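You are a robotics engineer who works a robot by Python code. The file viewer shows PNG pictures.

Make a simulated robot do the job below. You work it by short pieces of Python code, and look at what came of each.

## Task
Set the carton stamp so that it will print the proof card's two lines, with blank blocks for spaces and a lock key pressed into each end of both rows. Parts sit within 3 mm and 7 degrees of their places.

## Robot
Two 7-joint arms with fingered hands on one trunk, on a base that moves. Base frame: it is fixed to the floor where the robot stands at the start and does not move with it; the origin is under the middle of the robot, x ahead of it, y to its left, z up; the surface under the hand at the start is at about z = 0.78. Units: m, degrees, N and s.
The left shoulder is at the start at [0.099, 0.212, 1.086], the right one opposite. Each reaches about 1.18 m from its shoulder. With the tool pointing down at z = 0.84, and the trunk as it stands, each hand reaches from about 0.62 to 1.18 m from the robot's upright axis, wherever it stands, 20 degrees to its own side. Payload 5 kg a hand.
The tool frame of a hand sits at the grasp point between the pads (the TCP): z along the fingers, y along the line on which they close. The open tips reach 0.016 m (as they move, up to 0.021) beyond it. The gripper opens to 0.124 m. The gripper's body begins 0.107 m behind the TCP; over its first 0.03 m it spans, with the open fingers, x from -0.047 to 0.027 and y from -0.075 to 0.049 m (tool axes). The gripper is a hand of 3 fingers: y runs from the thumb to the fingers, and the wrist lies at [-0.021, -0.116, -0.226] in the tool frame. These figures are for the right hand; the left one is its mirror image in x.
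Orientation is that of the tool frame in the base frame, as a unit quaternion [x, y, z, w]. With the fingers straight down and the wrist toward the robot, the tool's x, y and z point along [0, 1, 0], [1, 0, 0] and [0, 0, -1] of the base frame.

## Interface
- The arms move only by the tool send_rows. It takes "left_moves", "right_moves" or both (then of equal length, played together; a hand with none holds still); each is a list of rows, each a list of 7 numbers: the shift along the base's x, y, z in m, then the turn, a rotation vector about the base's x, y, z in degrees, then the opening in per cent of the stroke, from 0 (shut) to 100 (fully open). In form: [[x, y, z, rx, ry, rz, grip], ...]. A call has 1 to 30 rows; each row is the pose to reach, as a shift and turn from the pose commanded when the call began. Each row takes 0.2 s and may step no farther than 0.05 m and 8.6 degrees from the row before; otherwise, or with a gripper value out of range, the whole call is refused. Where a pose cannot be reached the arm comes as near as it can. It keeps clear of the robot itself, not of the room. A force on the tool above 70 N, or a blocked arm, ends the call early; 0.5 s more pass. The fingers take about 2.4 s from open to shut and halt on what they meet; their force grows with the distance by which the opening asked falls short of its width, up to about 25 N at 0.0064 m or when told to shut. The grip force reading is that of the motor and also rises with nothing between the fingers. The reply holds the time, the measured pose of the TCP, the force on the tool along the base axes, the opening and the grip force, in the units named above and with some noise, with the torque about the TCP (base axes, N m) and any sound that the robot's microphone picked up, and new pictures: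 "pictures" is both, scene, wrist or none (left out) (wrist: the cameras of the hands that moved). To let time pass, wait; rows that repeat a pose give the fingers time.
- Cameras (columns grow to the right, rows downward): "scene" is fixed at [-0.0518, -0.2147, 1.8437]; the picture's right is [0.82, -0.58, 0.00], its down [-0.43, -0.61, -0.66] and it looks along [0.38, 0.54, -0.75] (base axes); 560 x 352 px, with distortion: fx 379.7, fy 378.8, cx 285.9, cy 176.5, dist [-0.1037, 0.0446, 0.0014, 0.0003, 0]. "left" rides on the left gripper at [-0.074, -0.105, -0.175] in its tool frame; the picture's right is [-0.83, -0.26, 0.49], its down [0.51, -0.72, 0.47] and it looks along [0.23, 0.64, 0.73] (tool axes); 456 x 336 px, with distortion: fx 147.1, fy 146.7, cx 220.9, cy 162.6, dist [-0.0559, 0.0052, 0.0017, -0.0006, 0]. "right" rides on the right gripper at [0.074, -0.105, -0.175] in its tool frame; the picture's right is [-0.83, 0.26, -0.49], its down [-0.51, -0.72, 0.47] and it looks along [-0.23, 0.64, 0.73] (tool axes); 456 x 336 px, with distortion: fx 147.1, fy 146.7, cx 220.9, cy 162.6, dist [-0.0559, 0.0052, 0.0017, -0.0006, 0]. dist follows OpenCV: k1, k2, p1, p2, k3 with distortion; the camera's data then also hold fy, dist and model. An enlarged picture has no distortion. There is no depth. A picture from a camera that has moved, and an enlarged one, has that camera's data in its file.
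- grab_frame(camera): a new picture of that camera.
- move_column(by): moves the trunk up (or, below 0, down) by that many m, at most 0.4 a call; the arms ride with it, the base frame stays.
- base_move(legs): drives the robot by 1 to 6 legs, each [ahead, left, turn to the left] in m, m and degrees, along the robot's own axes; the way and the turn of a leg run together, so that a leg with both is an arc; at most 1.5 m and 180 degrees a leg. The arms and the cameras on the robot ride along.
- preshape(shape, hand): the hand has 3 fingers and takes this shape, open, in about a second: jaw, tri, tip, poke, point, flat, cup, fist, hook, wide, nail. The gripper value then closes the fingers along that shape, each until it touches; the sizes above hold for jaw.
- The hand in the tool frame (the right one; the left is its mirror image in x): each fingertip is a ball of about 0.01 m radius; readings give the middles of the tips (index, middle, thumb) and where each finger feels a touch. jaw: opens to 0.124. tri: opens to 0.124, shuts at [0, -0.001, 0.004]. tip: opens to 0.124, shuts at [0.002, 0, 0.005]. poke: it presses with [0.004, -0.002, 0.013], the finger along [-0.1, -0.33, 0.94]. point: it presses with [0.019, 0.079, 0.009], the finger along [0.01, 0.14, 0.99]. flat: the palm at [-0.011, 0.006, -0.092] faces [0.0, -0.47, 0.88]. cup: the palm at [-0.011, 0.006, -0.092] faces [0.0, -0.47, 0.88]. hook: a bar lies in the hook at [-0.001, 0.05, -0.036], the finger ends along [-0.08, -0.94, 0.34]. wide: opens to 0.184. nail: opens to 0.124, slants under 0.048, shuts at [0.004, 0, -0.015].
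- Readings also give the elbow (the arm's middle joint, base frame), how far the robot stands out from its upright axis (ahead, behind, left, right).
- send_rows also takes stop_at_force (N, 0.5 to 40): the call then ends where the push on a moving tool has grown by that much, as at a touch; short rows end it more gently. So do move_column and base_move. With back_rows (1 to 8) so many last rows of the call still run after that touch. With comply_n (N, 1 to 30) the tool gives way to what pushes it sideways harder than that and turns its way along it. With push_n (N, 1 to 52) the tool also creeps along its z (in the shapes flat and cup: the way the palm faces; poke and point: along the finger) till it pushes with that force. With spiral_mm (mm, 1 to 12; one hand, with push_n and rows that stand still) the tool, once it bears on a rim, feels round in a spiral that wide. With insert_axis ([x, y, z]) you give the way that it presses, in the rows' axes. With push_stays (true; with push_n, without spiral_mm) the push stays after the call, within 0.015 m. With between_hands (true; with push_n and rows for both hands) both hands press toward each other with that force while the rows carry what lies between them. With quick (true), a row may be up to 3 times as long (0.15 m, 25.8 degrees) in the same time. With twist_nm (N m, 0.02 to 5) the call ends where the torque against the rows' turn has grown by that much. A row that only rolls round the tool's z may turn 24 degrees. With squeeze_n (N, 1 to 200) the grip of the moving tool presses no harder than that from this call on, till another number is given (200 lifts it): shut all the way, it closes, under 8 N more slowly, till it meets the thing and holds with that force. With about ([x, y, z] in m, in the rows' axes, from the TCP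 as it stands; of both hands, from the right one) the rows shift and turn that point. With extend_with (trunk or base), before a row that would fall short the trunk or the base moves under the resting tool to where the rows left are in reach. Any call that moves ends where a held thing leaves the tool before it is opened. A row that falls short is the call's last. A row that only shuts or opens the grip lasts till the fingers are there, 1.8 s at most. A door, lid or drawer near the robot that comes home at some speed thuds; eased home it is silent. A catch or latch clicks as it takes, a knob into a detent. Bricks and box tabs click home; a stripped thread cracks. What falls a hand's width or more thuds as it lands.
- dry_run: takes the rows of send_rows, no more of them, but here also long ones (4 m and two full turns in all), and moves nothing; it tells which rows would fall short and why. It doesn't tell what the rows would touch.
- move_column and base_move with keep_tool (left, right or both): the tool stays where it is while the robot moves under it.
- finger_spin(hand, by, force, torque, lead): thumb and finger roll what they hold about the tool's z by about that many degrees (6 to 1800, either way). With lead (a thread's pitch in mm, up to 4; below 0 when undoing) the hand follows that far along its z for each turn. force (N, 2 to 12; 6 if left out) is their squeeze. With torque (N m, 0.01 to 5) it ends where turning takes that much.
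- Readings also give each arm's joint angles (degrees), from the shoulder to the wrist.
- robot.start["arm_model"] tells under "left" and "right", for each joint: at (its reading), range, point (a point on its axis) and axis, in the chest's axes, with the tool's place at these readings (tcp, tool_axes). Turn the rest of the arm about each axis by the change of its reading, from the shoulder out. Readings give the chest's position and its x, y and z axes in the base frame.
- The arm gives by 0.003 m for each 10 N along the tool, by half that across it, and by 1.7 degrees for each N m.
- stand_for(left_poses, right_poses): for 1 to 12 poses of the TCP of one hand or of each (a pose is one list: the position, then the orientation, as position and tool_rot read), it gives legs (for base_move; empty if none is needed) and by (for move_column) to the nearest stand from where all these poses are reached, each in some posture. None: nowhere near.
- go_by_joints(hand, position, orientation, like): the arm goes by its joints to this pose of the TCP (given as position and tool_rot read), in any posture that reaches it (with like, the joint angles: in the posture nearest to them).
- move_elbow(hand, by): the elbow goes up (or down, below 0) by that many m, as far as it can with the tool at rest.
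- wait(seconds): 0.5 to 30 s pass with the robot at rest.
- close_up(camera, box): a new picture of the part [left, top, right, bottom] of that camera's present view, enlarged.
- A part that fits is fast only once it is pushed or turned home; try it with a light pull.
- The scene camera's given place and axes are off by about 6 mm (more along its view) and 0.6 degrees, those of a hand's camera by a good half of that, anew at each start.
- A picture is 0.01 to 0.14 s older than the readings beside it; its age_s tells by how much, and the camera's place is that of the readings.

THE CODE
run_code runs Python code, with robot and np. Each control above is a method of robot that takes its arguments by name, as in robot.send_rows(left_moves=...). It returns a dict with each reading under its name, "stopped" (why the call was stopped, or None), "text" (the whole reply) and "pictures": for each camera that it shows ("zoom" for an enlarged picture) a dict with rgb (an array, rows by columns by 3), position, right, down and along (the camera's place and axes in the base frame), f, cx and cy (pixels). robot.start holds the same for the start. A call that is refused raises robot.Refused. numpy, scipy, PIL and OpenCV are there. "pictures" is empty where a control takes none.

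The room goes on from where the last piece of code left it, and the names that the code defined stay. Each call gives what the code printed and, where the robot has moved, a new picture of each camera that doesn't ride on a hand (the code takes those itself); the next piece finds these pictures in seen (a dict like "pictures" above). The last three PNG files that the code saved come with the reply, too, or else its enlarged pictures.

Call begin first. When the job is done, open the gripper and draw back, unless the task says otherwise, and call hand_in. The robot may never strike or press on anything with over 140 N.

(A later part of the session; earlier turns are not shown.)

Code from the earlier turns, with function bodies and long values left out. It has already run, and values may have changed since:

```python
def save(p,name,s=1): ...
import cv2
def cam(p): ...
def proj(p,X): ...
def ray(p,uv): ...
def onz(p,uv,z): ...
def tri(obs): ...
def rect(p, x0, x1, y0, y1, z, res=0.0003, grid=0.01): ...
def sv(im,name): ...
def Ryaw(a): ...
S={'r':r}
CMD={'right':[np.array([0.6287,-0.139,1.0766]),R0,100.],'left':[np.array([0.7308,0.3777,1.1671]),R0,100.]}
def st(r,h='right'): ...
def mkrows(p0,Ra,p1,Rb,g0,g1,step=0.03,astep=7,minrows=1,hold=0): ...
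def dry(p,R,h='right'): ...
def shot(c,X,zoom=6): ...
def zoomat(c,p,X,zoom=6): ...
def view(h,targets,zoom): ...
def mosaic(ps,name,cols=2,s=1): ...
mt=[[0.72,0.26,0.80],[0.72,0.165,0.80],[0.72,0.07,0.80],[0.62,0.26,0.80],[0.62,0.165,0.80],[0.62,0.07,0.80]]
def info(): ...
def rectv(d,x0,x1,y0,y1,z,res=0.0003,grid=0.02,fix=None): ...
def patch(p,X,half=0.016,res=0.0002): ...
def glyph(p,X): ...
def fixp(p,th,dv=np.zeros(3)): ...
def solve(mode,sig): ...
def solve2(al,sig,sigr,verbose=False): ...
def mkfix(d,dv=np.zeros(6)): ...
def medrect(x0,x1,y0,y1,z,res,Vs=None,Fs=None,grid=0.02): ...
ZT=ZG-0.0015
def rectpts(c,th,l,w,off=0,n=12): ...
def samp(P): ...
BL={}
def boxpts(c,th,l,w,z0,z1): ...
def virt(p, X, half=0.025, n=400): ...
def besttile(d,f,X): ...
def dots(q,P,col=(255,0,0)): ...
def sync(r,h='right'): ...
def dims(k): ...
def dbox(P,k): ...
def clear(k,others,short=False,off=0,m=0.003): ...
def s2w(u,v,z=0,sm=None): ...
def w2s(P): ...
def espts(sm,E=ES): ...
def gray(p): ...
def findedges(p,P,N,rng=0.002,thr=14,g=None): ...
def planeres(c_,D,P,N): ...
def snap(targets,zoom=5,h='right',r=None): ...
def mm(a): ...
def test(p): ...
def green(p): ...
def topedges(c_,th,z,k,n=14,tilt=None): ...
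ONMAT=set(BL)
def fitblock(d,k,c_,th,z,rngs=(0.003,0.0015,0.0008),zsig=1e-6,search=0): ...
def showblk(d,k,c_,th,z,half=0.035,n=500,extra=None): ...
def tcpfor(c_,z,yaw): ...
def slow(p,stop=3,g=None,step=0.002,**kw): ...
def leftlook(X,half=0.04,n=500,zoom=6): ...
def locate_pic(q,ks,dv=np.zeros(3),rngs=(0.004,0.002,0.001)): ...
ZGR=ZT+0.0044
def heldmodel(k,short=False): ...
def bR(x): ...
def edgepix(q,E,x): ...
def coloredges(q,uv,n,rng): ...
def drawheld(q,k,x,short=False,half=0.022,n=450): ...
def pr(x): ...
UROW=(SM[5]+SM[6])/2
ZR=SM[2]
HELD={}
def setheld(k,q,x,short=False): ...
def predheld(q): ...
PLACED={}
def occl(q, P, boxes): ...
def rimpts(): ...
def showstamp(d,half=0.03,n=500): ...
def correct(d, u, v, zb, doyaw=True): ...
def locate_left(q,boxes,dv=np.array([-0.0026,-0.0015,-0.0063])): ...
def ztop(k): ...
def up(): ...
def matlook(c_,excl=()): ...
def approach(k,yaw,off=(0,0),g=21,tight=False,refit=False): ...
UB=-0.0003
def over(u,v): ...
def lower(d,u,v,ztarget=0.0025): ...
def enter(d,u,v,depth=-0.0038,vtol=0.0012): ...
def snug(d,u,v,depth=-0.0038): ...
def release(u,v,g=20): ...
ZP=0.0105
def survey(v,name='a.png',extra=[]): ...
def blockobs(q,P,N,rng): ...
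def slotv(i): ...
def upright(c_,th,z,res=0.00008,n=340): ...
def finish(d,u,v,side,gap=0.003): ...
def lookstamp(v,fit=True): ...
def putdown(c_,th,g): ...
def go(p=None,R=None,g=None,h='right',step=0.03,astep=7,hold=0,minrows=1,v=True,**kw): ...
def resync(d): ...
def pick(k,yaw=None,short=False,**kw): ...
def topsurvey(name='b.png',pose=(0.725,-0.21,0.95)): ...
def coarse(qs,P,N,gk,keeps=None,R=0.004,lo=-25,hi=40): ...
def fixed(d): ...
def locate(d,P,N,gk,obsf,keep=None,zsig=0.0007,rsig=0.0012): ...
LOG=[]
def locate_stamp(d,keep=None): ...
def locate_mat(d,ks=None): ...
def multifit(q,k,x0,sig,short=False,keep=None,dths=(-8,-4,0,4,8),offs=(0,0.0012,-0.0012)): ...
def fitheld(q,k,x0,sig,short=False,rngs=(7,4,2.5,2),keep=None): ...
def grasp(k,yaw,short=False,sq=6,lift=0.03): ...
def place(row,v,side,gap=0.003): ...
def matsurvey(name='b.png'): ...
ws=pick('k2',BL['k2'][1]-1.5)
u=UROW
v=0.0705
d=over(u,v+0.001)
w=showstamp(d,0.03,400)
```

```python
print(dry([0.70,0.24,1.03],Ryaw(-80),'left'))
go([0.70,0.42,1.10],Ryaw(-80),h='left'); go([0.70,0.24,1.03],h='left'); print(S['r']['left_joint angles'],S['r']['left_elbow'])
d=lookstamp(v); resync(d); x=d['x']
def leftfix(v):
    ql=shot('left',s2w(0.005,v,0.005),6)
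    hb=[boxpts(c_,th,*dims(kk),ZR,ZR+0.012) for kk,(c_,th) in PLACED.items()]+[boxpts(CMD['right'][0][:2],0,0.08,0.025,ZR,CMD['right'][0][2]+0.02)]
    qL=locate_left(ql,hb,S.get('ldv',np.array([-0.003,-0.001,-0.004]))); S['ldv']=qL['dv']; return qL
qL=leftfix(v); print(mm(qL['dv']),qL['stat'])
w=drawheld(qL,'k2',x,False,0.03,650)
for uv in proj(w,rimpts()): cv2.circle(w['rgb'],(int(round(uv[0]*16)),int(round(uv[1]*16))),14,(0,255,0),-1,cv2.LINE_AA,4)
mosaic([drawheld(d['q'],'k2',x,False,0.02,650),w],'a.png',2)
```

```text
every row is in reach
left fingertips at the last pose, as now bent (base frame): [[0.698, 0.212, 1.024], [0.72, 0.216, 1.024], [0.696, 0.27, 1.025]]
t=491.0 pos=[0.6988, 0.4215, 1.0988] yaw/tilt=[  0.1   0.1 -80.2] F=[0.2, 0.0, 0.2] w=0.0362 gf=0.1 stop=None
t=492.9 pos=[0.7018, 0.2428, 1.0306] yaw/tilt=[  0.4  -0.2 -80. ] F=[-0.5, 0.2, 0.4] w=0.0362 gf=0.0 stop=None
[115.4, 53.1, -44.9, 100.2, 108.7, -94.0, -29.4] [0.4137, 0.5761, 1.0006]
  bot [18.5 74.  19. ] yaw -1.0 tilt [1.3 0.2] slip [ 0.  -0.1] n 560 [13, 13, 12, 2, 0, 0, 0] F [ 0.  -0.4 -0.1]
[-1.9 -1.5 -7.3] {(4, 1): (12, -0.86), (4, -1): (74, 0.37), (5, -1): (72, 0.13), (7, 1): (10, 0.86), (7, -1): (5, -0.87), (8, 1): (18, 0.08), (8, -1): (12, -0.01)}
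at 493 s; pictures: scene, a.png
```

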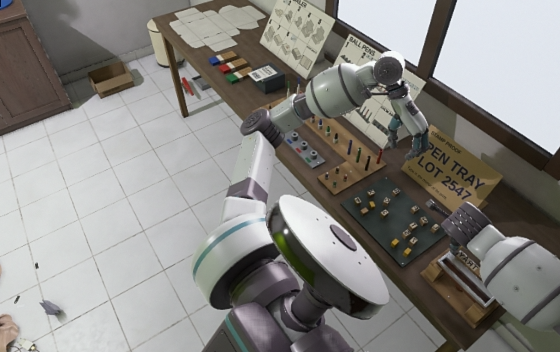

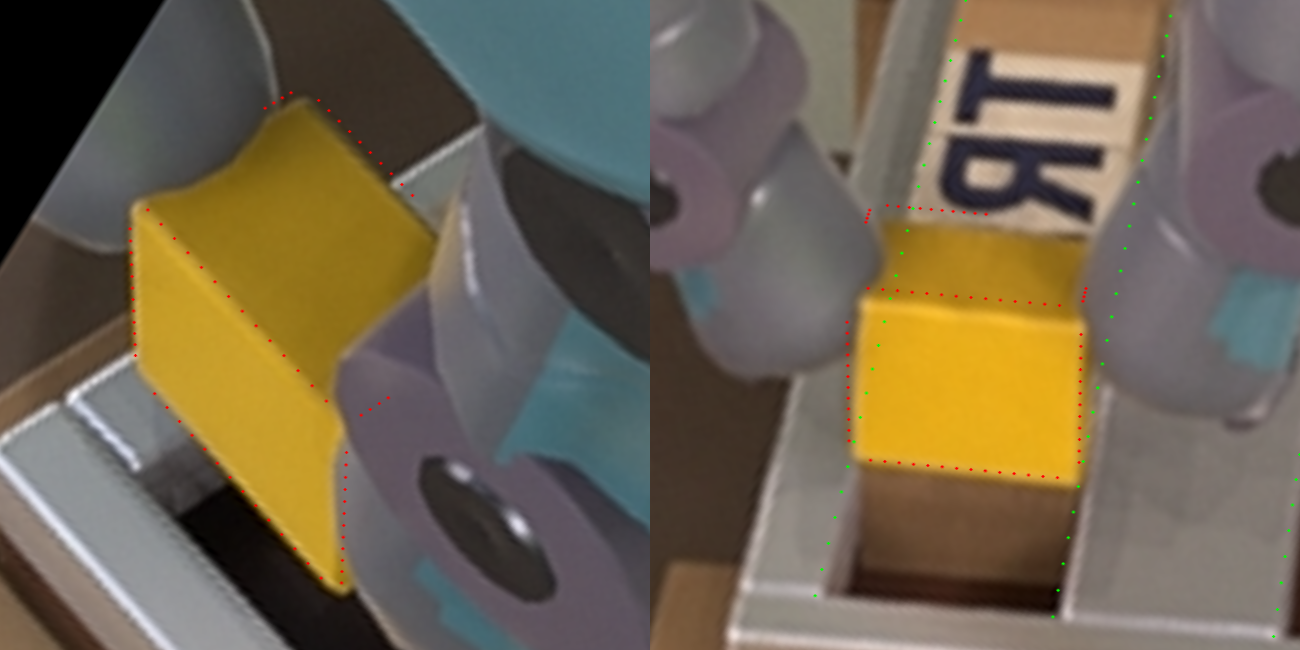

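```python
def dims(k): return (0.0212,0.0131) if k[0]=='k' else (0.0215,0.0155)
def hb(k): return {'k':0.0186,'b':0.0192}.get(k[0],0.0195)
def ztop(k): return ZT-0.0195+hb(k)
HB=hb('k2'); q=d['q']; x0=d['x']-[0,0,0.0009,0,0,0]; x0[4:]=0
x,e=multifit(q,'k2',x0,np.array([.001,.001,1e-4,3,1,0.5]),dths=(-2,0,2),offs=(0,0.0006,-0.0006)); print(pr(x-x0),e); setheld('k2',q,x); wa=drawheld(q,'k2',x,False,0.02,450)
d=lookstamp(v); d=lower(d,u,v+0.0005,0.002)
def leftshow(d,v,n=450):
    qL=leftfix(v); w=drawheld(qL,HELD['k'],d['x'],False,0.03,n)
    for uv in proj(w,rimpts()): cv2.circle(w['rgb'],(int(round(uv[0]*16)),int(round(uv[1]*16))),14,(0,255,0),-1,cv2.LINE_AA,4)
    return w
mosaic([wa,showstamp(d,0.02,450),leftshow(d,v)],'a.png',3)
```

```text
[ 0.32 -0.04  0.   -0.6   2.06  0.02] [(12, 0.8), (14, -0.0), (12, 0.2), (6, 0.1), (10, -0.4), (4, -0.5), (0, None)]
  bot [19.1 74.4 19. ] yaw -1.9 tilt [2.5 0. ] slip [0.1 0.1] n 552 [13, 14, 12, 3, 10, 4, 0] F [ 0.3 -0.4 -0.4]
  bot [21.3 70.1 18.5] yaw -0.0 tilt [2.5 0.1] slip [-0.1  0. ] n 539 [13, 14, 12, 1, 10, 2, 0] F [-0.3 -0.2  0.2]
  bot [21.2 72.9  1.2] yaw -0.1 tilt [3.4 0.1] slip [ 0.1 -0.2] n 494 [9, 14, 10, 2, 10, 4, 0] F [-0.2  0.  -0.2]
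at 498 s; pictures: scene, a.png
```

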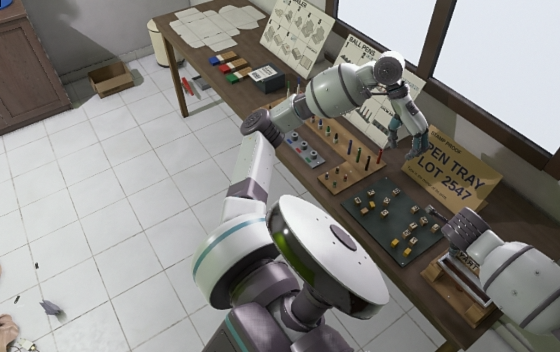

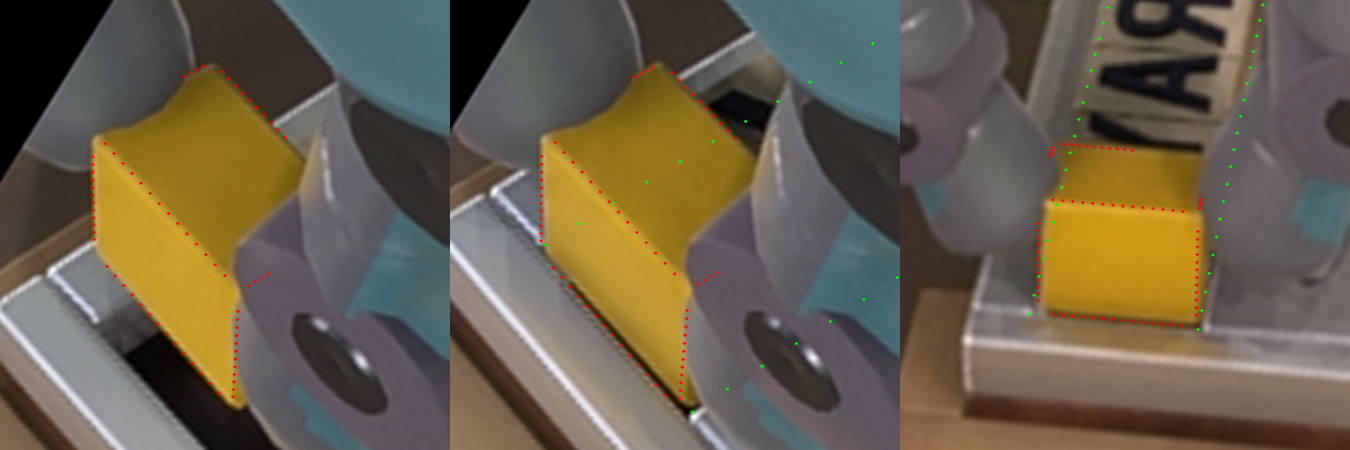

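```python
v=0.0709
for i in range(3):
    if abs(d['bot'][0]-u-UB)<0.0006 and abs(d['bot'][1]-v)<0.0006: break
    p,Rb=correct(d,u+UB,v,0.002); go(p,Rb,v=False); d=lookstamp(v)
S['bias']=d['tcp']-CMD['right'][0]
p,Rb=correct(d,u+UB,v,-0.0038,False); r=slow(p,2,step=0.001); print(r.get('sound'),r['text'][-300:]); d=lookstamp(v)
mosaic([showstamp(d,0.02,550),leftshow(d,v,550)],'a.png',2)
```

```text
bot [22.4 70.5  1.2] yaw 0.9 tilt [2.6 0.1] slip [ 0.1 -0.4] n 511 [13, 14, 11, 1, 10, 4, 0] F [-0.6 -0.2 -0.2]
  bot [22.5 70.8  2.5] yaw 0.1 tilt [ 2.4 -0.1] slip [0.2 0. ] n 521 [12, 14, 7, 1, 10, 2, 0] F [0.2 0.  0. ]
  bot [21.3 70.4  2.4] yaw -0.1 tilt [ 2.7 -0.1] slip [ 0.4 -0.2] n 521 [13, 14, 10, 2, 10, 3, 0] F [-0.  -0.  -0.1]
   STOP stopped in row 7 (right hand): the force on the tool changed [-0.3, -0.4, 1.3] [[0.0021, 0.0102, 0.0051], None, [0.0011, -0.0128, 0.0052]]
None 0.302, 0.676, 0.594]
chest position: [0.0918, 0.0003, 1.0567]
chest axes: [[0.7856, 0.0, -0.6188], [0.0, 1.0, 0.0], [0.6188, 0.0, 0.7856]]
stopped in row 7 (right hand): the force on the tool changed by as much as was asked; the commanded pose now lies on the row's line, as far along as the tool got
  bot [21.8 71.7 -4.3] yaw 0.0 tilt [ 3.  -0.1] slip [ 0.5 -0.2] n 494 [13, 0, 8, 0, 10, 3, 0] F [ 0.1 -0.4  0.4]
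at 504 s; pictures: scene, a.png
```

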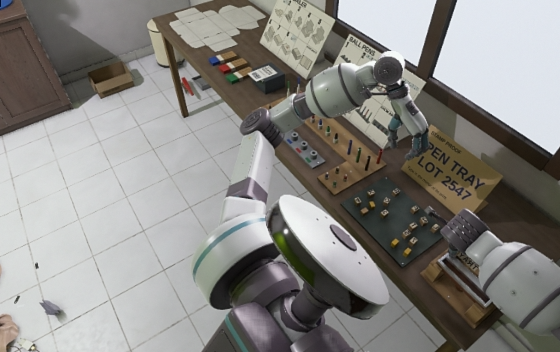

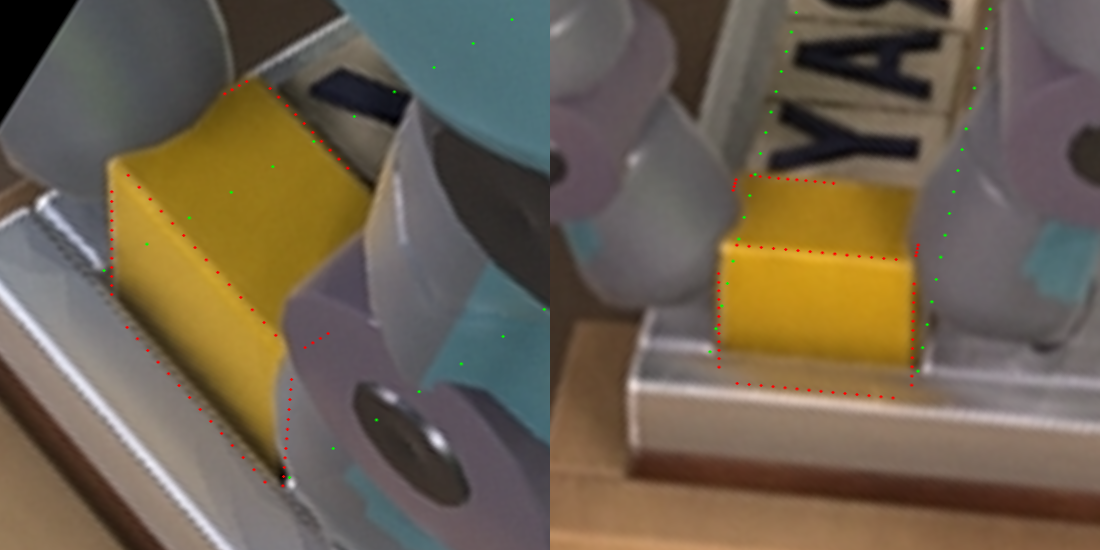

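```python
def keyfit(k,d,zs=0.002):
    c_,th=PLACED[k]; q=besttile(d,fixed(d),np.r_[c_,ZR+0.01]); return q
release(u,d['bot'][1]-0.0005); print(S['r']['text'][-200:])
go(CMD['right'][0]+[0,-0.03,0],v=False); d=lookstamp(v-0.02); resync(d)
qL=leftfix(v)
def keyview(d,k,qL=None,top=None,n=550):
    c_,th=PLACED[k]; top=ZP+0.0005+ztop(k)-ZT if top is None else top; X=np.r_[c_,ZR+top]; ws=[]
    for q in [besttile(d,fixed(d),X)]+([qL] if qL is not None else []):
        w=virt(q,X,0.025,n); dots(w,boxpts(c_,th,*dims(k),0,ZR+top)[4:])
        for kk in PLACED:
            if kk[0]!='k': dots(w,boxpts(*PLACED[kk],*dims(kk),0,ZR+ZP+0.0005+ztop(kk)-ZT)[4:],(0,255,255))
        ws.append(w)
    return ws
mosaic(keyview(d,'k2',qL),'a.png',2)
```

```text
bot x, y, heading: [0.0032, -0.0007, 0.0]
stands out: [0.763, 0.302, 0.676, 0.593]
chest position: [0.0918, 0.0003, 1.0567]
chest axes: [[0.7856, 0.0, -0.6188], [0.0, 1.0, 0.0], [0.6188, 0.0, 0.7856]]
at 509 s; pictures: scene, a.png
```

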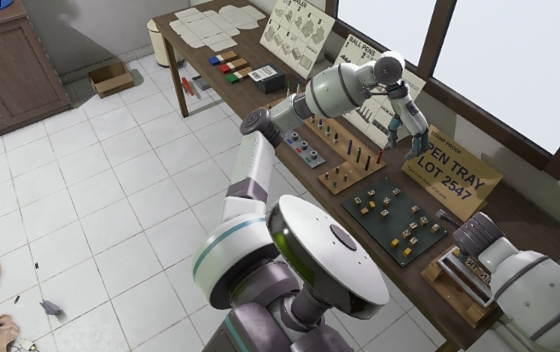

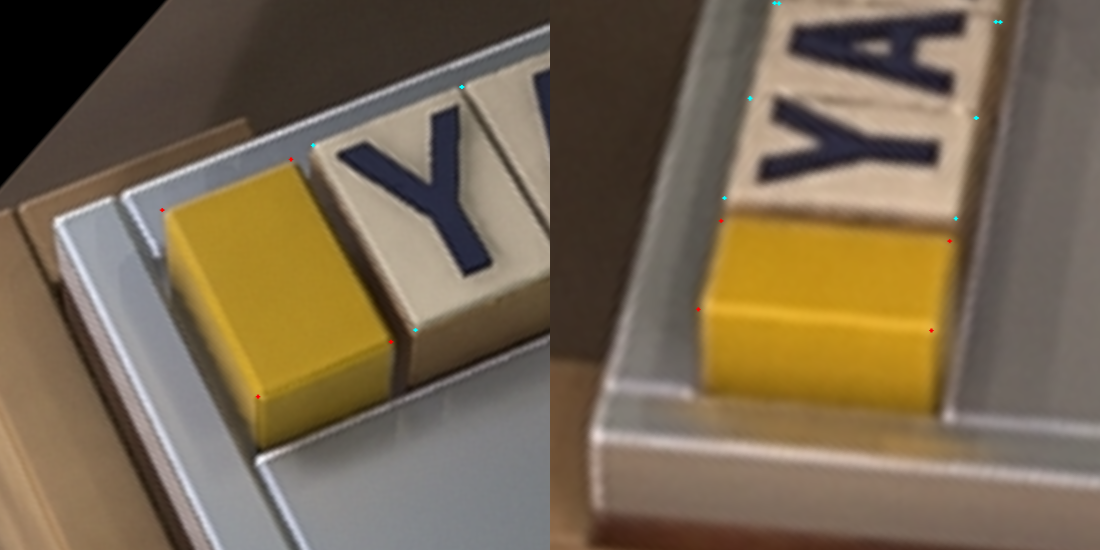

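```python
go([0.70,0.42,1.10],h='left',v=False); go([0.68,0.56,1.15],Ryaw(-60),h='left',v=False)
def matlook(c_,excl=()):
    ks=ONMAT-set(excl); T=[np.r_[c_+[0,0.008],ZT]]
    # a second tile on the nearest blocks that the hand does not hide
    p0,Ra,_=CMD['right']; cand=[k for k in ks if np.linalg.norm(BL[k][0]-c_)>0.03 and Ra.inv().apply(np.r_[BL[k][0],ZT]-p0)[0]>0.012 and Ra.inv().apply(np.r_[BL[k][0],ZT]-p0)[1]>-0.09]
    if cand: T.append(np.r_[BL[min(cand,key=lambda k:np.linalg.norm(BL[k][0]-c_))][0],ZT])
    d=snap(T,4); locate_mat(d,ks); return d
def grasp(k,yaw,short=False,sq=6,lift=0.03):
    global HB
    HB=hb(k); z0=CMD['right'][0][2]
    r=go(g=0,hold=2,squeeze_n=sq,v=False); c_=BL[k][0]
    d=matlook(c_,[k]); d['z'].append(zoomat('right',d['full'],np.r_[c_,ZT-0.008],5)); q=fixed(d)(d['z'][-1])
    th=BL[k][1]; st_=90 if short else 0; th=th+st_+180*np.round((yaw-th-st_)/180)
    c0=d['vis'][:2]; e=np.array([np.cos(np.radians(yaw)),np.sin(np.radians(yaw))]); c1=c_+e*((c0-c_)@e)
    x,e=multifit(q,k,np.r_[c1,ztop(k),yaw+1,0,0],np.array([.0015,.0015,1e-5,3,.01,.01]),short,dths=(-4,0,4))
    setheld(k,q,x,short); HELD['dth']=BL[k][1]-th; ONMAT.discard(k)
    print('   held: w',r['right_width'],r['right_grasp_force'],'tool',mm(d['R'].inv().apply(x[:3]-d['vis'])),'dz',mm(d['vis'][2]-z0),'dyaw',round(x[3]-yaw,1),'moved',mm(x[:2]-c_),[a for a,b in e],d['nin'])
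    w1=drawheld(q,k,x,short,0.03,400)
    r=go(CMD['right'][0]+[0,0,lift],step=0.006,v=False); assert r['right_grasp_force']>3 and r['right_width']>0.006,(r['right_width'],r['right_grasp_force'])
    return w1
ZGR0=ZGR; ZGR=ZGR0-0.0006; PIN=np.array([0.0018,-0.0002,0])
ws=pick('k3',BL['k3'][1]-1.5)
u=UROW; v=-0.0705; S['sb']=np.zeros(3); d=over(u,v-0.003); resync(d); S['sb']=np.zeros(3); w=showstamp(d,0.025,400)
mosaic(ws+[w],'a.png',3,1.1)
```

```text
k3 hover err [ 4.2 -0.3  0.5] dv [ 0.4 -0.2 -0.6] 331 j [142.1, 23.5, -100.6, 129.7, -119.7, 86.3, -75.1] elb [0.5507, -0.371, 1.148]
   down err [-0.6  0.3 -0.7] 282 None [[0.0016, 0.0234, 0.0049], [0.0002, -0.0244, 0.0026]]
   down err [ 0.2 -0.8  0.5] 292
   held: w 0.0204 6.1 tool [2.4 1.  5.2] dz -0.1 dyaw 1.3 moved [ 1.5 -0.1] [13, 14, 12, 4, 5, 4, 2] 266
  bot [ 20.4 -71.   18.7] yaw 0.9 tilt [ 1.7 -0.2] slip [ 0.1 -0.5] n 400 [8, 14, 12, 6, 10, 4, 1] F [-0.  -0.2  0.1]
at 530 s; pictures: scene, a.png
```

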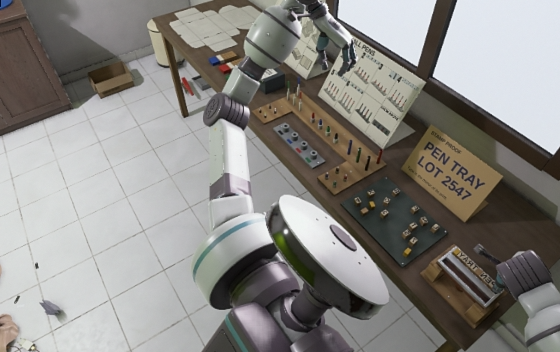

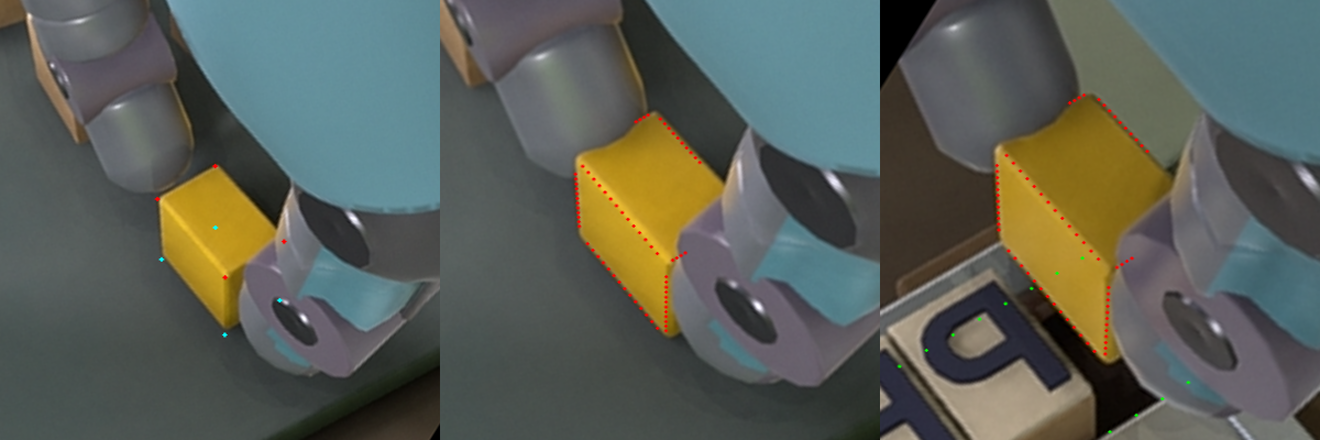

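```python
d=lower(d,u,-0.0728,0.0025)
v=-0.0703
for i in range(4):
    if abs(d['bot'][0]-u-UB)<0.0006 and abs(d['bot'][1]-v)<0.0005: break
    p,Rb=correct(d,u+UB,v,0.002); go(p,Rb,step=0.001,v=False); d=lookstamp(v)
S['bias']=d['tcp']-CMD['right'][0]
p,Rb=correct(d,u+UB,v,-0.0038,False); r=slow(p,2,step=0.001); d=lookstamp(v)
mosaic([showstamp(d,0.025,650)],'a.png',1)
```

```text
bot [ 22.4 -72.5  18.5] yaw 0.5 tilt [ 2.4 -0.2] slip [ 0.  -0.1] n 396 [14, 14, 12, 6, 10, 3, 1] F [ 0.1 -0.  -0.3]
  bot [ 21.7 -72.9   2.3] yaw 0.7 tilt [ 2.5 -0.1] slip [ 0.1 -0.2] n 360 [14, 1, 8, 4, 1, 3, 1] F [ 0.  -0.1  0.1]
  bot [ 21.2 -69.5   1.9] yaw 0.5 tilt [ 3.  -0.1] slip [0. 0.] n 359 [14, 0, 2, 0, 10, 3, 1] F [-0.2  0.  -0.3]
  bot [ 21.6 -71.1   1.9] yaw -0.4 tilt [ 3.  -0.1] slip [-0.  0.] n 362 [14, 0, 6, 4, 9, 4, 1] F [-0.3  0.3  0.2]
  bot [ 21.9 -69.6   2. ] yaw -0.2 tilt [ 3.1 -0.1] slip [-0. -0.] n 355 [14, 0, 3, 0, 7, 4, 1] F [ 0.2  0.  -0.3]
  bot [ 21.9 -69.7   2. ] yaw -0.3 tilt [ 3.1 -0.1] slip [-0. -0.] n 356 [14, 0, 3, 0, 7, 4, 1] F [-0.1  0.1 -0.3]
  bot [ 22.  -71.3  -3.5] yaw -1.2 tilt [ 1.9 -0.3] slip [0.1 0.2] n 345 [14, 0, 0, 1, 9, 4, 0] F [-0.6 -0.  -0.3]
at 540 s; pictures: scene, a.png
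```

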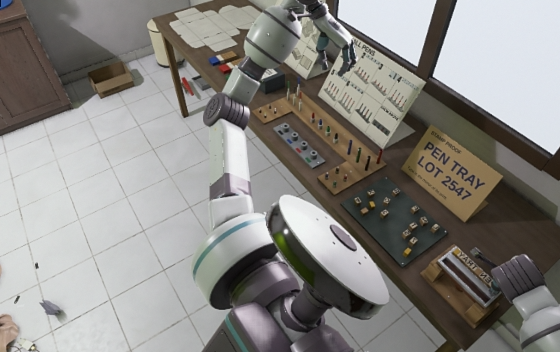

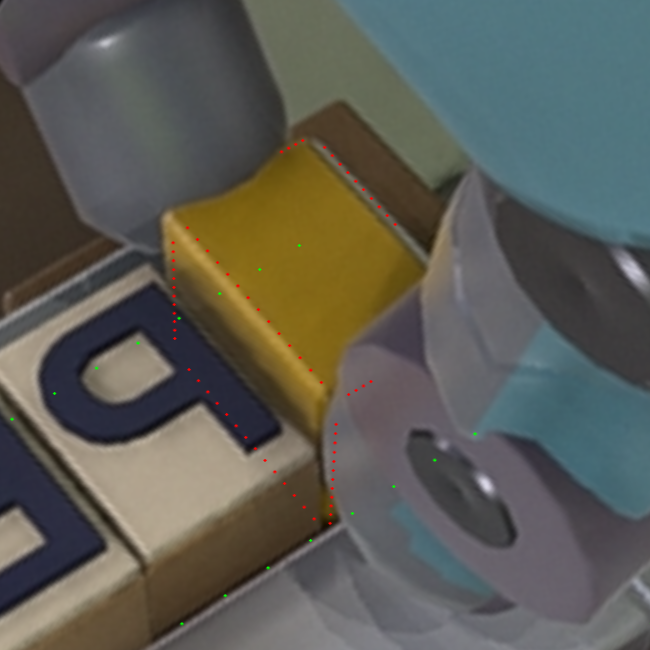

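```python
release(u,-0.071); d=topsurvey()
```

```text
[('k2', 21.9, 70.7, ('w', np.float64(11.9))), ('Y', 22.2, 55.1, np.float64(1.12)), ('A', 22.2, 39.6, np.float64(0.99)), ('R', 21.6, 24.1, np.float64(1.03)), ('T2', 22.1, 7.8, np.float64(1.07)), ('b1', 21.6, -8.3, ('w', np.float64(12.6))), ('N', 21.3, -23.5, np.float64(0.97)), ('E', 21.3, -39.3, np.float64(0.96)), ('P', 21.9, -55.3, np.float64(1.03)), ('k3', 21.9, -71.0, ('w', np.float64(11.3)))] pitch [15.6 15.5 15.5 16.3 16.1 15.2 15.8 16.  15.7]
at 546 s; pictures: scene, b.png
```

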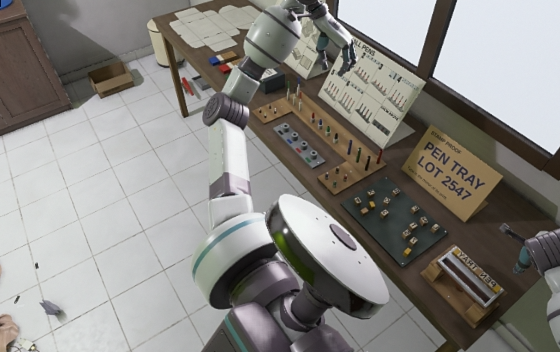

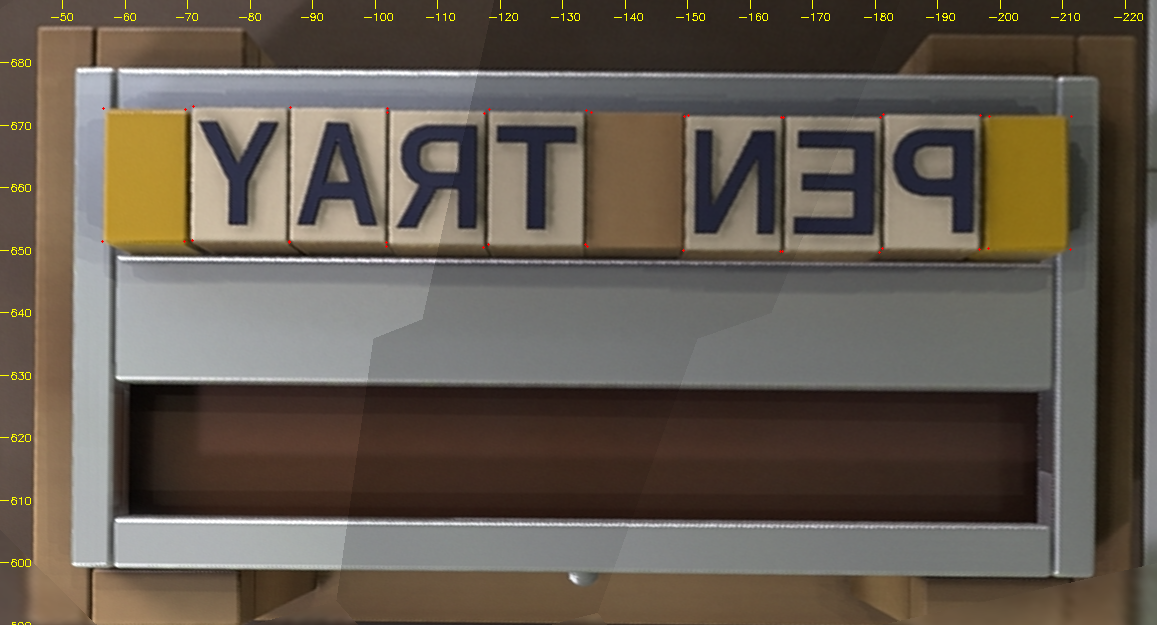

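```python
r=robot.preshape(shape='poke',hand='right'); print(r['right_fingertips'],r['right_width'],r['right_grasp_force'])
CMD['right'][2]=100.
POKE=np.array([-0.002,0.004,-0.017])
def overkey(k):
    c_=PLACED[k][0]; v=w2s(np.r_[c_,0])[1]; T=np.r_[c_,ZR+0.0103]-POKE
    up(); go([T[0],T[1],0.94],Ryaw(0),v=False); r=go(T+[0,0,0.010],step=0.01,v=False)
    d=lookstamp(v); resync(d); r=go(T+[0,0,0.005],v=False); d=lookstamp(v); resync(d); print(mm(d['vis']-T),d['nin'],d['r']['right_fingertips'])
    return d,T,v
d,T,v=overkey('k2')
w=keyview(d,'k2')[0]; tips=d['vis']+d['R'].apply(d['r']['right_fingertips'])+[0,0,-0.004]; dots(w,tips[:1],(0,255,0)); 
mosaic([w,d['z'][0],leftlook(np.r_[PLACED['k2'][0],0.885],0.04,550)],'a.png',3)
```

```text
[[0.0039, 0.0049, 0.0053], [-0.0128, -0.0044, -0.0508], [0.0144, -0.0019, -0.0437]] 0.0 0.0
[ 0.4 -0.9  5. ] 441 [[0.0043, 0.0003, 0.0039], [-0.0128, -0.003, -0.0576], [0.0086, -0.0041, -0.0501]]
at 552 s; pictures: scene, a.png
```

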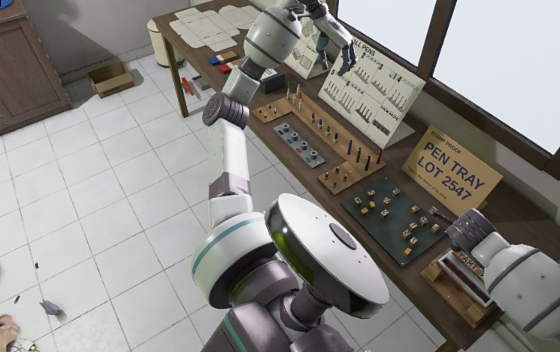

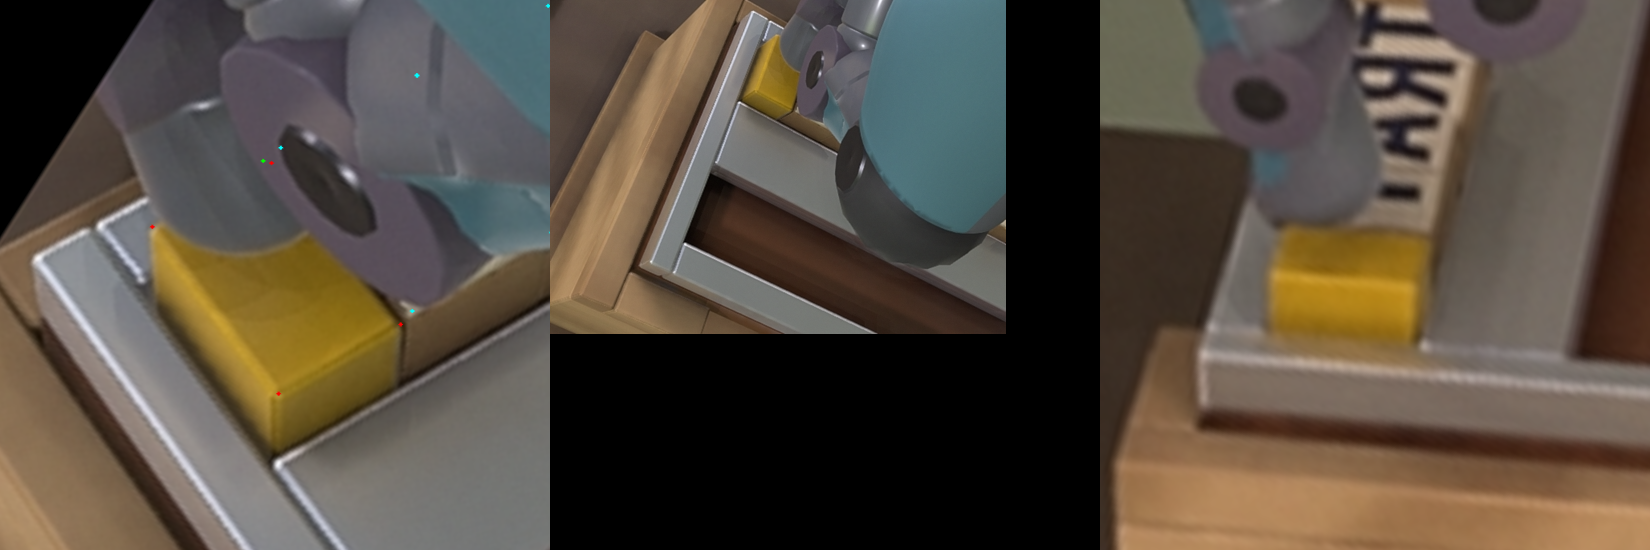

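```python
POKE=np.array([0.001,0.0043,-0.017])
def presslog(k,d,fmax=12,step=0.0008):
    c_=PLACED[k][0]; v=w2s(np.r_[c_,0])[1]; T=np.r_[c_,ZR+0.0103]-POKE
    go(T+[0,0,0.004],v=False); d=lookstamp(v); resync(d); S['bias']=d['tcp']-CMD['right'][0]
    r=slow(T+[0,0,-0.004],2,step=0.001); print([l for l in r['text'].split('\n') if 'sound' in l or 'click' in l])
    for i in range(14):
        d=lookstamp(v); F=d['r']['right_mean force']; print('  at',mm(d['vis']-T),'F',np.round(F,1),d['r']['right_fingertips'][0],d['r'].get('right_touch'),[l for l in r['text'].split('\n')+d['r']['text'].split('\n') if 'sound' in l or 'click' in l or 'heard' in l])
        if F[2]>fmax: break
        r=go(CMD['right'][0]-[0,0,step],v=False)
    return d,T,v
d,T,v=presslog('k2',d)
mosaic([keyview(d,'k2')[0],leftlook(np.r_[PLACED['k2'][0],0.885],0.04,550)],'a.png',2)
```

```text
STOP stopped in row 6 (right hand): the force on the tool changed [-0.5, 0.3, -0.2] None
[]
  at [0.  0.9 0.4] F [ 0.  -0.2  0.1] [0.0057, 0.0012, 0.0039] [[0.007, 0.0064, 0.0145], None, None] ['heard: snap']
  at [0.  0.6 1.3] F [-0.4  0.3  2.9] [0.0039, 0.0011, 0.0044] [[0.0078, 0.0068, 0.0147], None, None] []
  at [-0.   0.8 -0.4] F [ 0.7 -0.2  3.1] [0.0052, -0.0018, 0.0036] [[0.0092, 0.0009, 0.0133], None, None] []
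  at [-0.7  0.9 -0.1] F [-1.8  0.3  4. ] [0.0051, 0.0001, 0.0042] [[0.0085, 0.0047, 0.0141], None, None] []
  at [0.4 0.5 1.1] F [-0.8  0.7  8.8] [0.0043, 0.0014, 0.0039] [[0.0077, 0.0052, 0.0155], None, None] []
  at [-0.6  0.5  0.3] F [-2.2  0.4  7.4] [0.0047, 0.0008, 0.0037] [[0.0083, 0.0058, 0.0149], None, None] []
  at [-0.1  0.5  0.9] F [-1.8 -0.2 10. ] [0.0039, 0.0007, 0.0045] [[0.0086, 0.0065, 0.0151], None, None] []
  at [-0.1  0.6  0.7] F [-1.2  0.4 12.6] [0.0039, 0.0007, 0.0045] [[0.0073, 0.0046, 0.0145], None, None] []
at 563 s; pictures: scene, a.png
```

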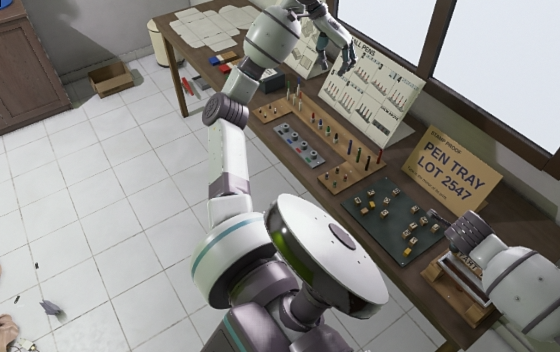

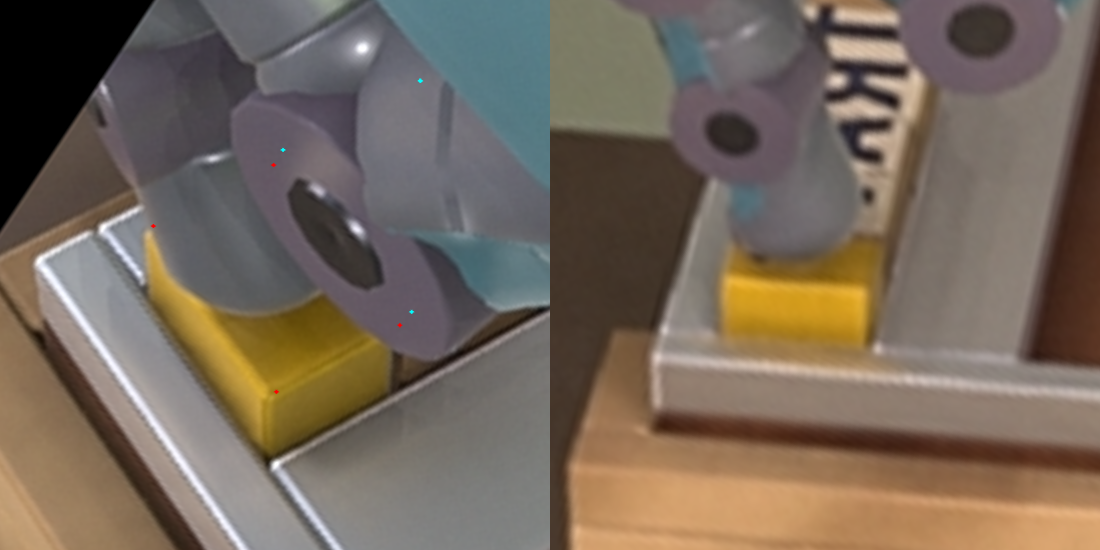

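```python
print([ (kk,vv) for kk,vv in LOG[-8]['r'].items() if 'hear' in kk])
if not hasattr(robot,'_wrapped'):
    def wrap(name):
        f=getattr(robot,name)
        def g(*a,**kw):
            r=f(*a,**kw)
            for l in r['text'].split('\n'):
                if l.startswith('heard'): print('   >>',l,'at',r.get('time_s'))
            return r
        setattr(robot,name,g)
    for n_ in ['send_rows','wait','preshape']: wrap(n_)
    robot._wrapped=True
go(CMD['right'][0]+[0,0,0.015],step=0.005,v=False)
d,T,v=overkey('k3'); d,T,v=presslog('k3',d,10,0.0012)
w=keyview(d,'k3')[0]
go(CMD['right'][0]+[0,0,0.015],step=0.005,v=False)
d=topsurvey(); save(w,'a.png')
```

```text
[]
[0.5 0.2 4.9] 402 [[0.0049, 0.0019, 0.0042], [-0.0128, -0.003, -0.0576], [0.0088, -0.0036, -0.0498]]
   >> heard: snap at 571.2
   STOP stopped in row 5 (right hand): the force on the tool changed [0.5, 0.0, 0.8] [[0.0082, 0.0067, 0.0148], None, None]
[]
  at [-0.8 -0.3  0.4] F [ 0.5 -0.4  1.5] [0.0055, -0.0005, 0.0025] [[0.0088, 0.0038, 0.015], None, None] ['heard: snap']
  at [-0.3  0.1  0.2] F [-0.9 -0.4  2.8] [0.0057, -0.0004, 0.0034] [[0.0074, 0.0042, 0.0148], None, None] []
  at [-0.9  0.6  0.4] F [-0.3 -1.3  5.9] [0.0043, 0.0005, 0.004] [[0.0079, 0.0063, 0.015], None, None] []
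  at [-0.6  0.7  0.1] F [-0.2 -0.5  8.2] [0.0048, 0.0005, 0.0044] [[0.0083, 0.0057, 0.0142], None, None] []
  at [-0.6  0.6  0.1] F [-0.6 -0.4  8.1] [0.0048, 0.0005, 0.0044] [[0.0082, 0.0062, 0.0152], None, None] []
  at [-0.4  0.1  0.5] F [ 0.2  2.  10.2] [0.0031, 0.0017, 0.004] [[0.0079, 0.0058, 0.0148], None, None] []
   [('k2', 21.9, 71.3, ('w', np.float64(12.0))), ('Y', 22.2, 55.1, np.float64(1.11)), ('A', 22.1, 39.5, np.float64(0.99)), ('R', 21.5, 24.0, np.float64(1.03)), ('T2', 22.1, 7.8, np.float64(1.08)), ('b1', 21.6, -8.3, ('w', np.float64(12.8))), ('N', 21.3, -23.5, np.float64(0.96)), ('E', 21.4, -39.4, np.float64(0.96)), ('P', 21.9, -55.4, np.float64(1.03)), ('k3', 21.9, -71.0, ('w', np.float64(11.5)))] pitch [16.2 15.6 15.5 16.2 16.1 15.2 15.9 16.  15.6]
at 580 s; pictures: scene, b.png, a.png
```

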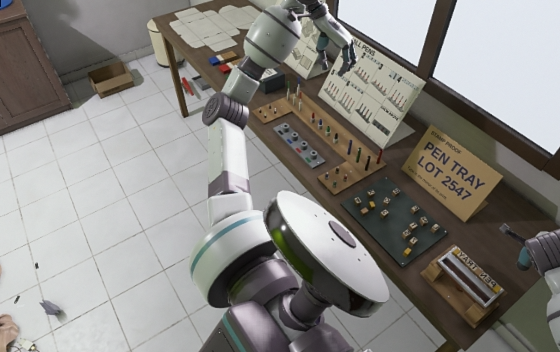

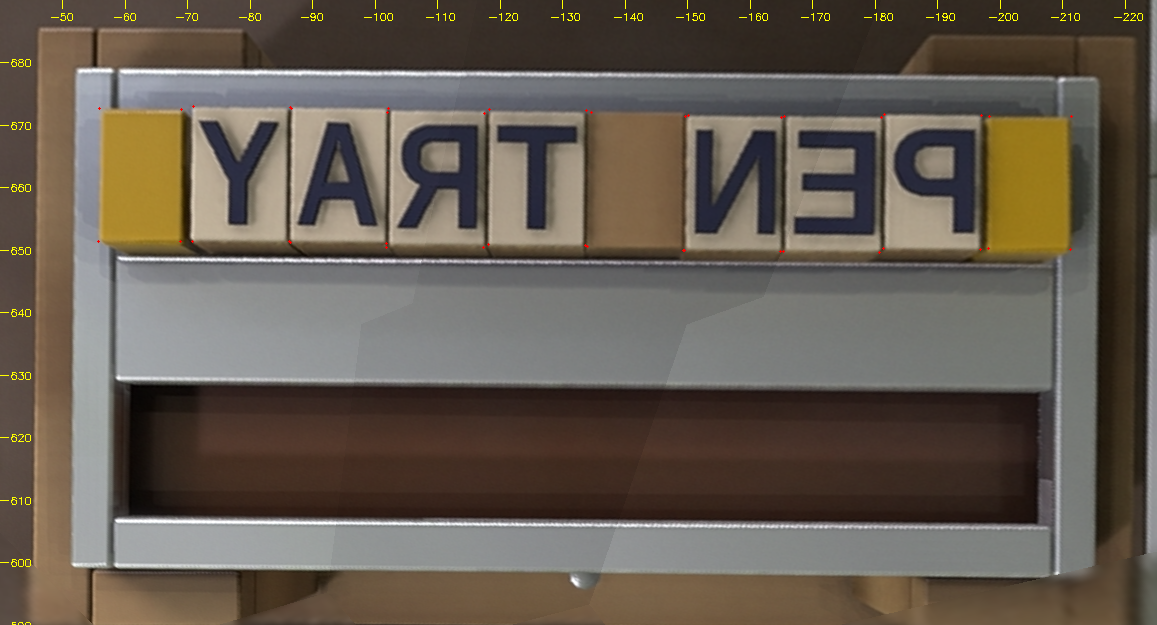

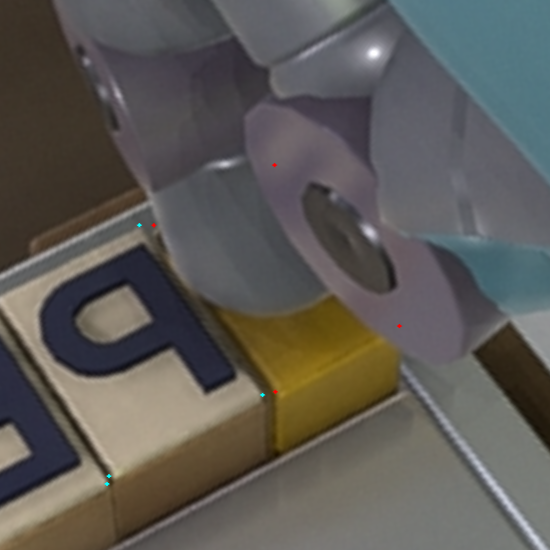

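```python
r=robot.preshape(shape='tip',hand='right'); CMD['right'][2]=100.
r=go(g=21,hold=3); print(r['right_fingertips'])
ZGR=ZGR0-0.0004; PIN=np.array([0.0014,-0.0002,0])
print(clear('k1',ONMAT,True,m=0.003))
ws=pick('k1',BL['k1'][1]-90-2,short=True,g=15,tight=True); w=putdown(np.array([0.592,0.160]),22,15)
mosaic(ws+[w],'a.png',3)
```

```text
t=583.5 pos=[0.7253, -0.2093, 0.9522] yaw/tilt=[ 0.1 -0.4  0.2] F=[0.03, -0.12, 0.04] w=0.0270 gf=0.0 stop=None
[[0.0016, 0.0228, 0.0048], [-0.0123, -0.0037, -0.0561], [0.0007, -0.0237, 0.004]]
[(np.float64(1.2), 'b2'), (np.float64(11.8), 'O')]
k1 hover err [ 0.1 -2.6 -0.2] dv [ 0.6 -1.1  0.5] 255 j [140.1, -1.5, -99.8, 103.2, -109.5, 100.5, -52.5] elb [0.5764, -0.1617, 1.153]
   err [ 0.5  0.1 -0.2]
   err [ 0.4  0.  -0. ]
   down err [0.7 0.  0.6] 245 None [[0.0023, 0.019, 0.0048], [-0.0009, -0.0196, 0.003]]
   held: w 0.0115 6.2 tool [1.2 0.1 5.5] dz 0.1 dyaw 5.6 moved [ 1.  -0.3] [14, 14, 12, 12, 5, 4, 3] 191
   put: height 0.3 [591.1 160.4] 21.8 215 [140.0, -1.8, -102.7, 100.7, -84.6, 112.3, -6.8]
   now k1 [591.2 160.5] 18.1 [0, 28, 28, 0] 199
at 611 s; pictures: scene, a.png
```

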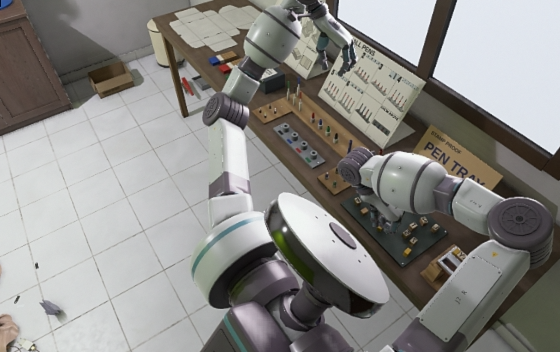

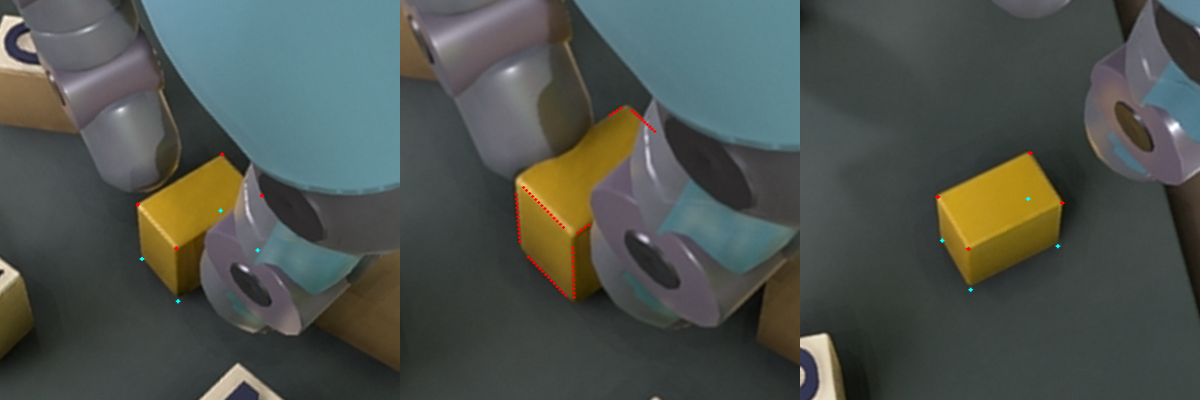

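```python
ZGR=ZGR0
ws=pick('b2',BL['b2'][1]-1.5)
u=-UROW; v=slotv(4); S['sb']=np.zeros(3); d=over(u,v); resync(d); S['sb']=np.zeros(3)
d=lower(d,u,v); d=enter(d,u,v); d=snug(d,u,v); print(d['r'].get('right_touch'))
mosaic(ws+[showstamp(d,0.036,500),leftlook(s2w(0,v,0.012),0.045,500)],'a.png',2)
```

```text
b2 hover err [ 2.7  0.  -1.3] dv [ 0.3 -0.9  0.3] 217 j [146.2, 1.5, -103.9, 113.1, -112.4, 86.8, -62.2] elb [0.5644, -0.189, 1.1962]
   down err [-1.4  0.1  1.5] 192 None [[0.0021, 0.0231, 0.0049], [0.0004, -0.0245, 0.0038]]
   down err [-0.3 -0.3 -0.2] 179
   held: w 0.0185 5.6 tool [2.9 0.2 4.6] dz 0.1 dyaw 2.4 moved [0.  1.2] [14, 14, 12, 12, 10, 4, 1] 190
  bot [-23.4  -2.6  18.6] yaw -1.3 tilt [ 0.2 -0. ] slip [0.3 0.2] n 359 [14, 14, 12, 11, 7, 3, 1] F [-0.4  0.  -0.1]
  bot [-23.1  -8.8  18.8] yaw -0.6 tilt [0.3 0.2] slip [ 0. -0.] n 351 [14, 14, 12, 11, 8, 4, 1] F [ 0.1 -0.3 -0.3]
  bot [-22.5  -8.2   2.1] yaw 0.7 tilt [0.2 0.3] slip [-0.  -0.4] n 317 [14, 14, 12, 11, 4, 4, 1] F [-0.1 -0.2 -0.1]
   STOP stopped in row 6 (right hand): the force on the tool changed [0.4, 0.2, -0.6] [[0.0019, 0.012, 0.0046], None, [0.0011, -0.0103, 0.003]]
  bot [-22.4  -7.9  -3.1] yaw 0.5 tilt [0.5 0.2] slip [-0.2 -0.4] n 304 [14, 0, 10, 10, 4, 4, 1] F [-0.4  0.   0.5]
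[[0.0021, 0.0123, 0.0053], None, [0.0009, -0.0119, 0.0028]]
at 635 s; pictures: scene, a.png
```

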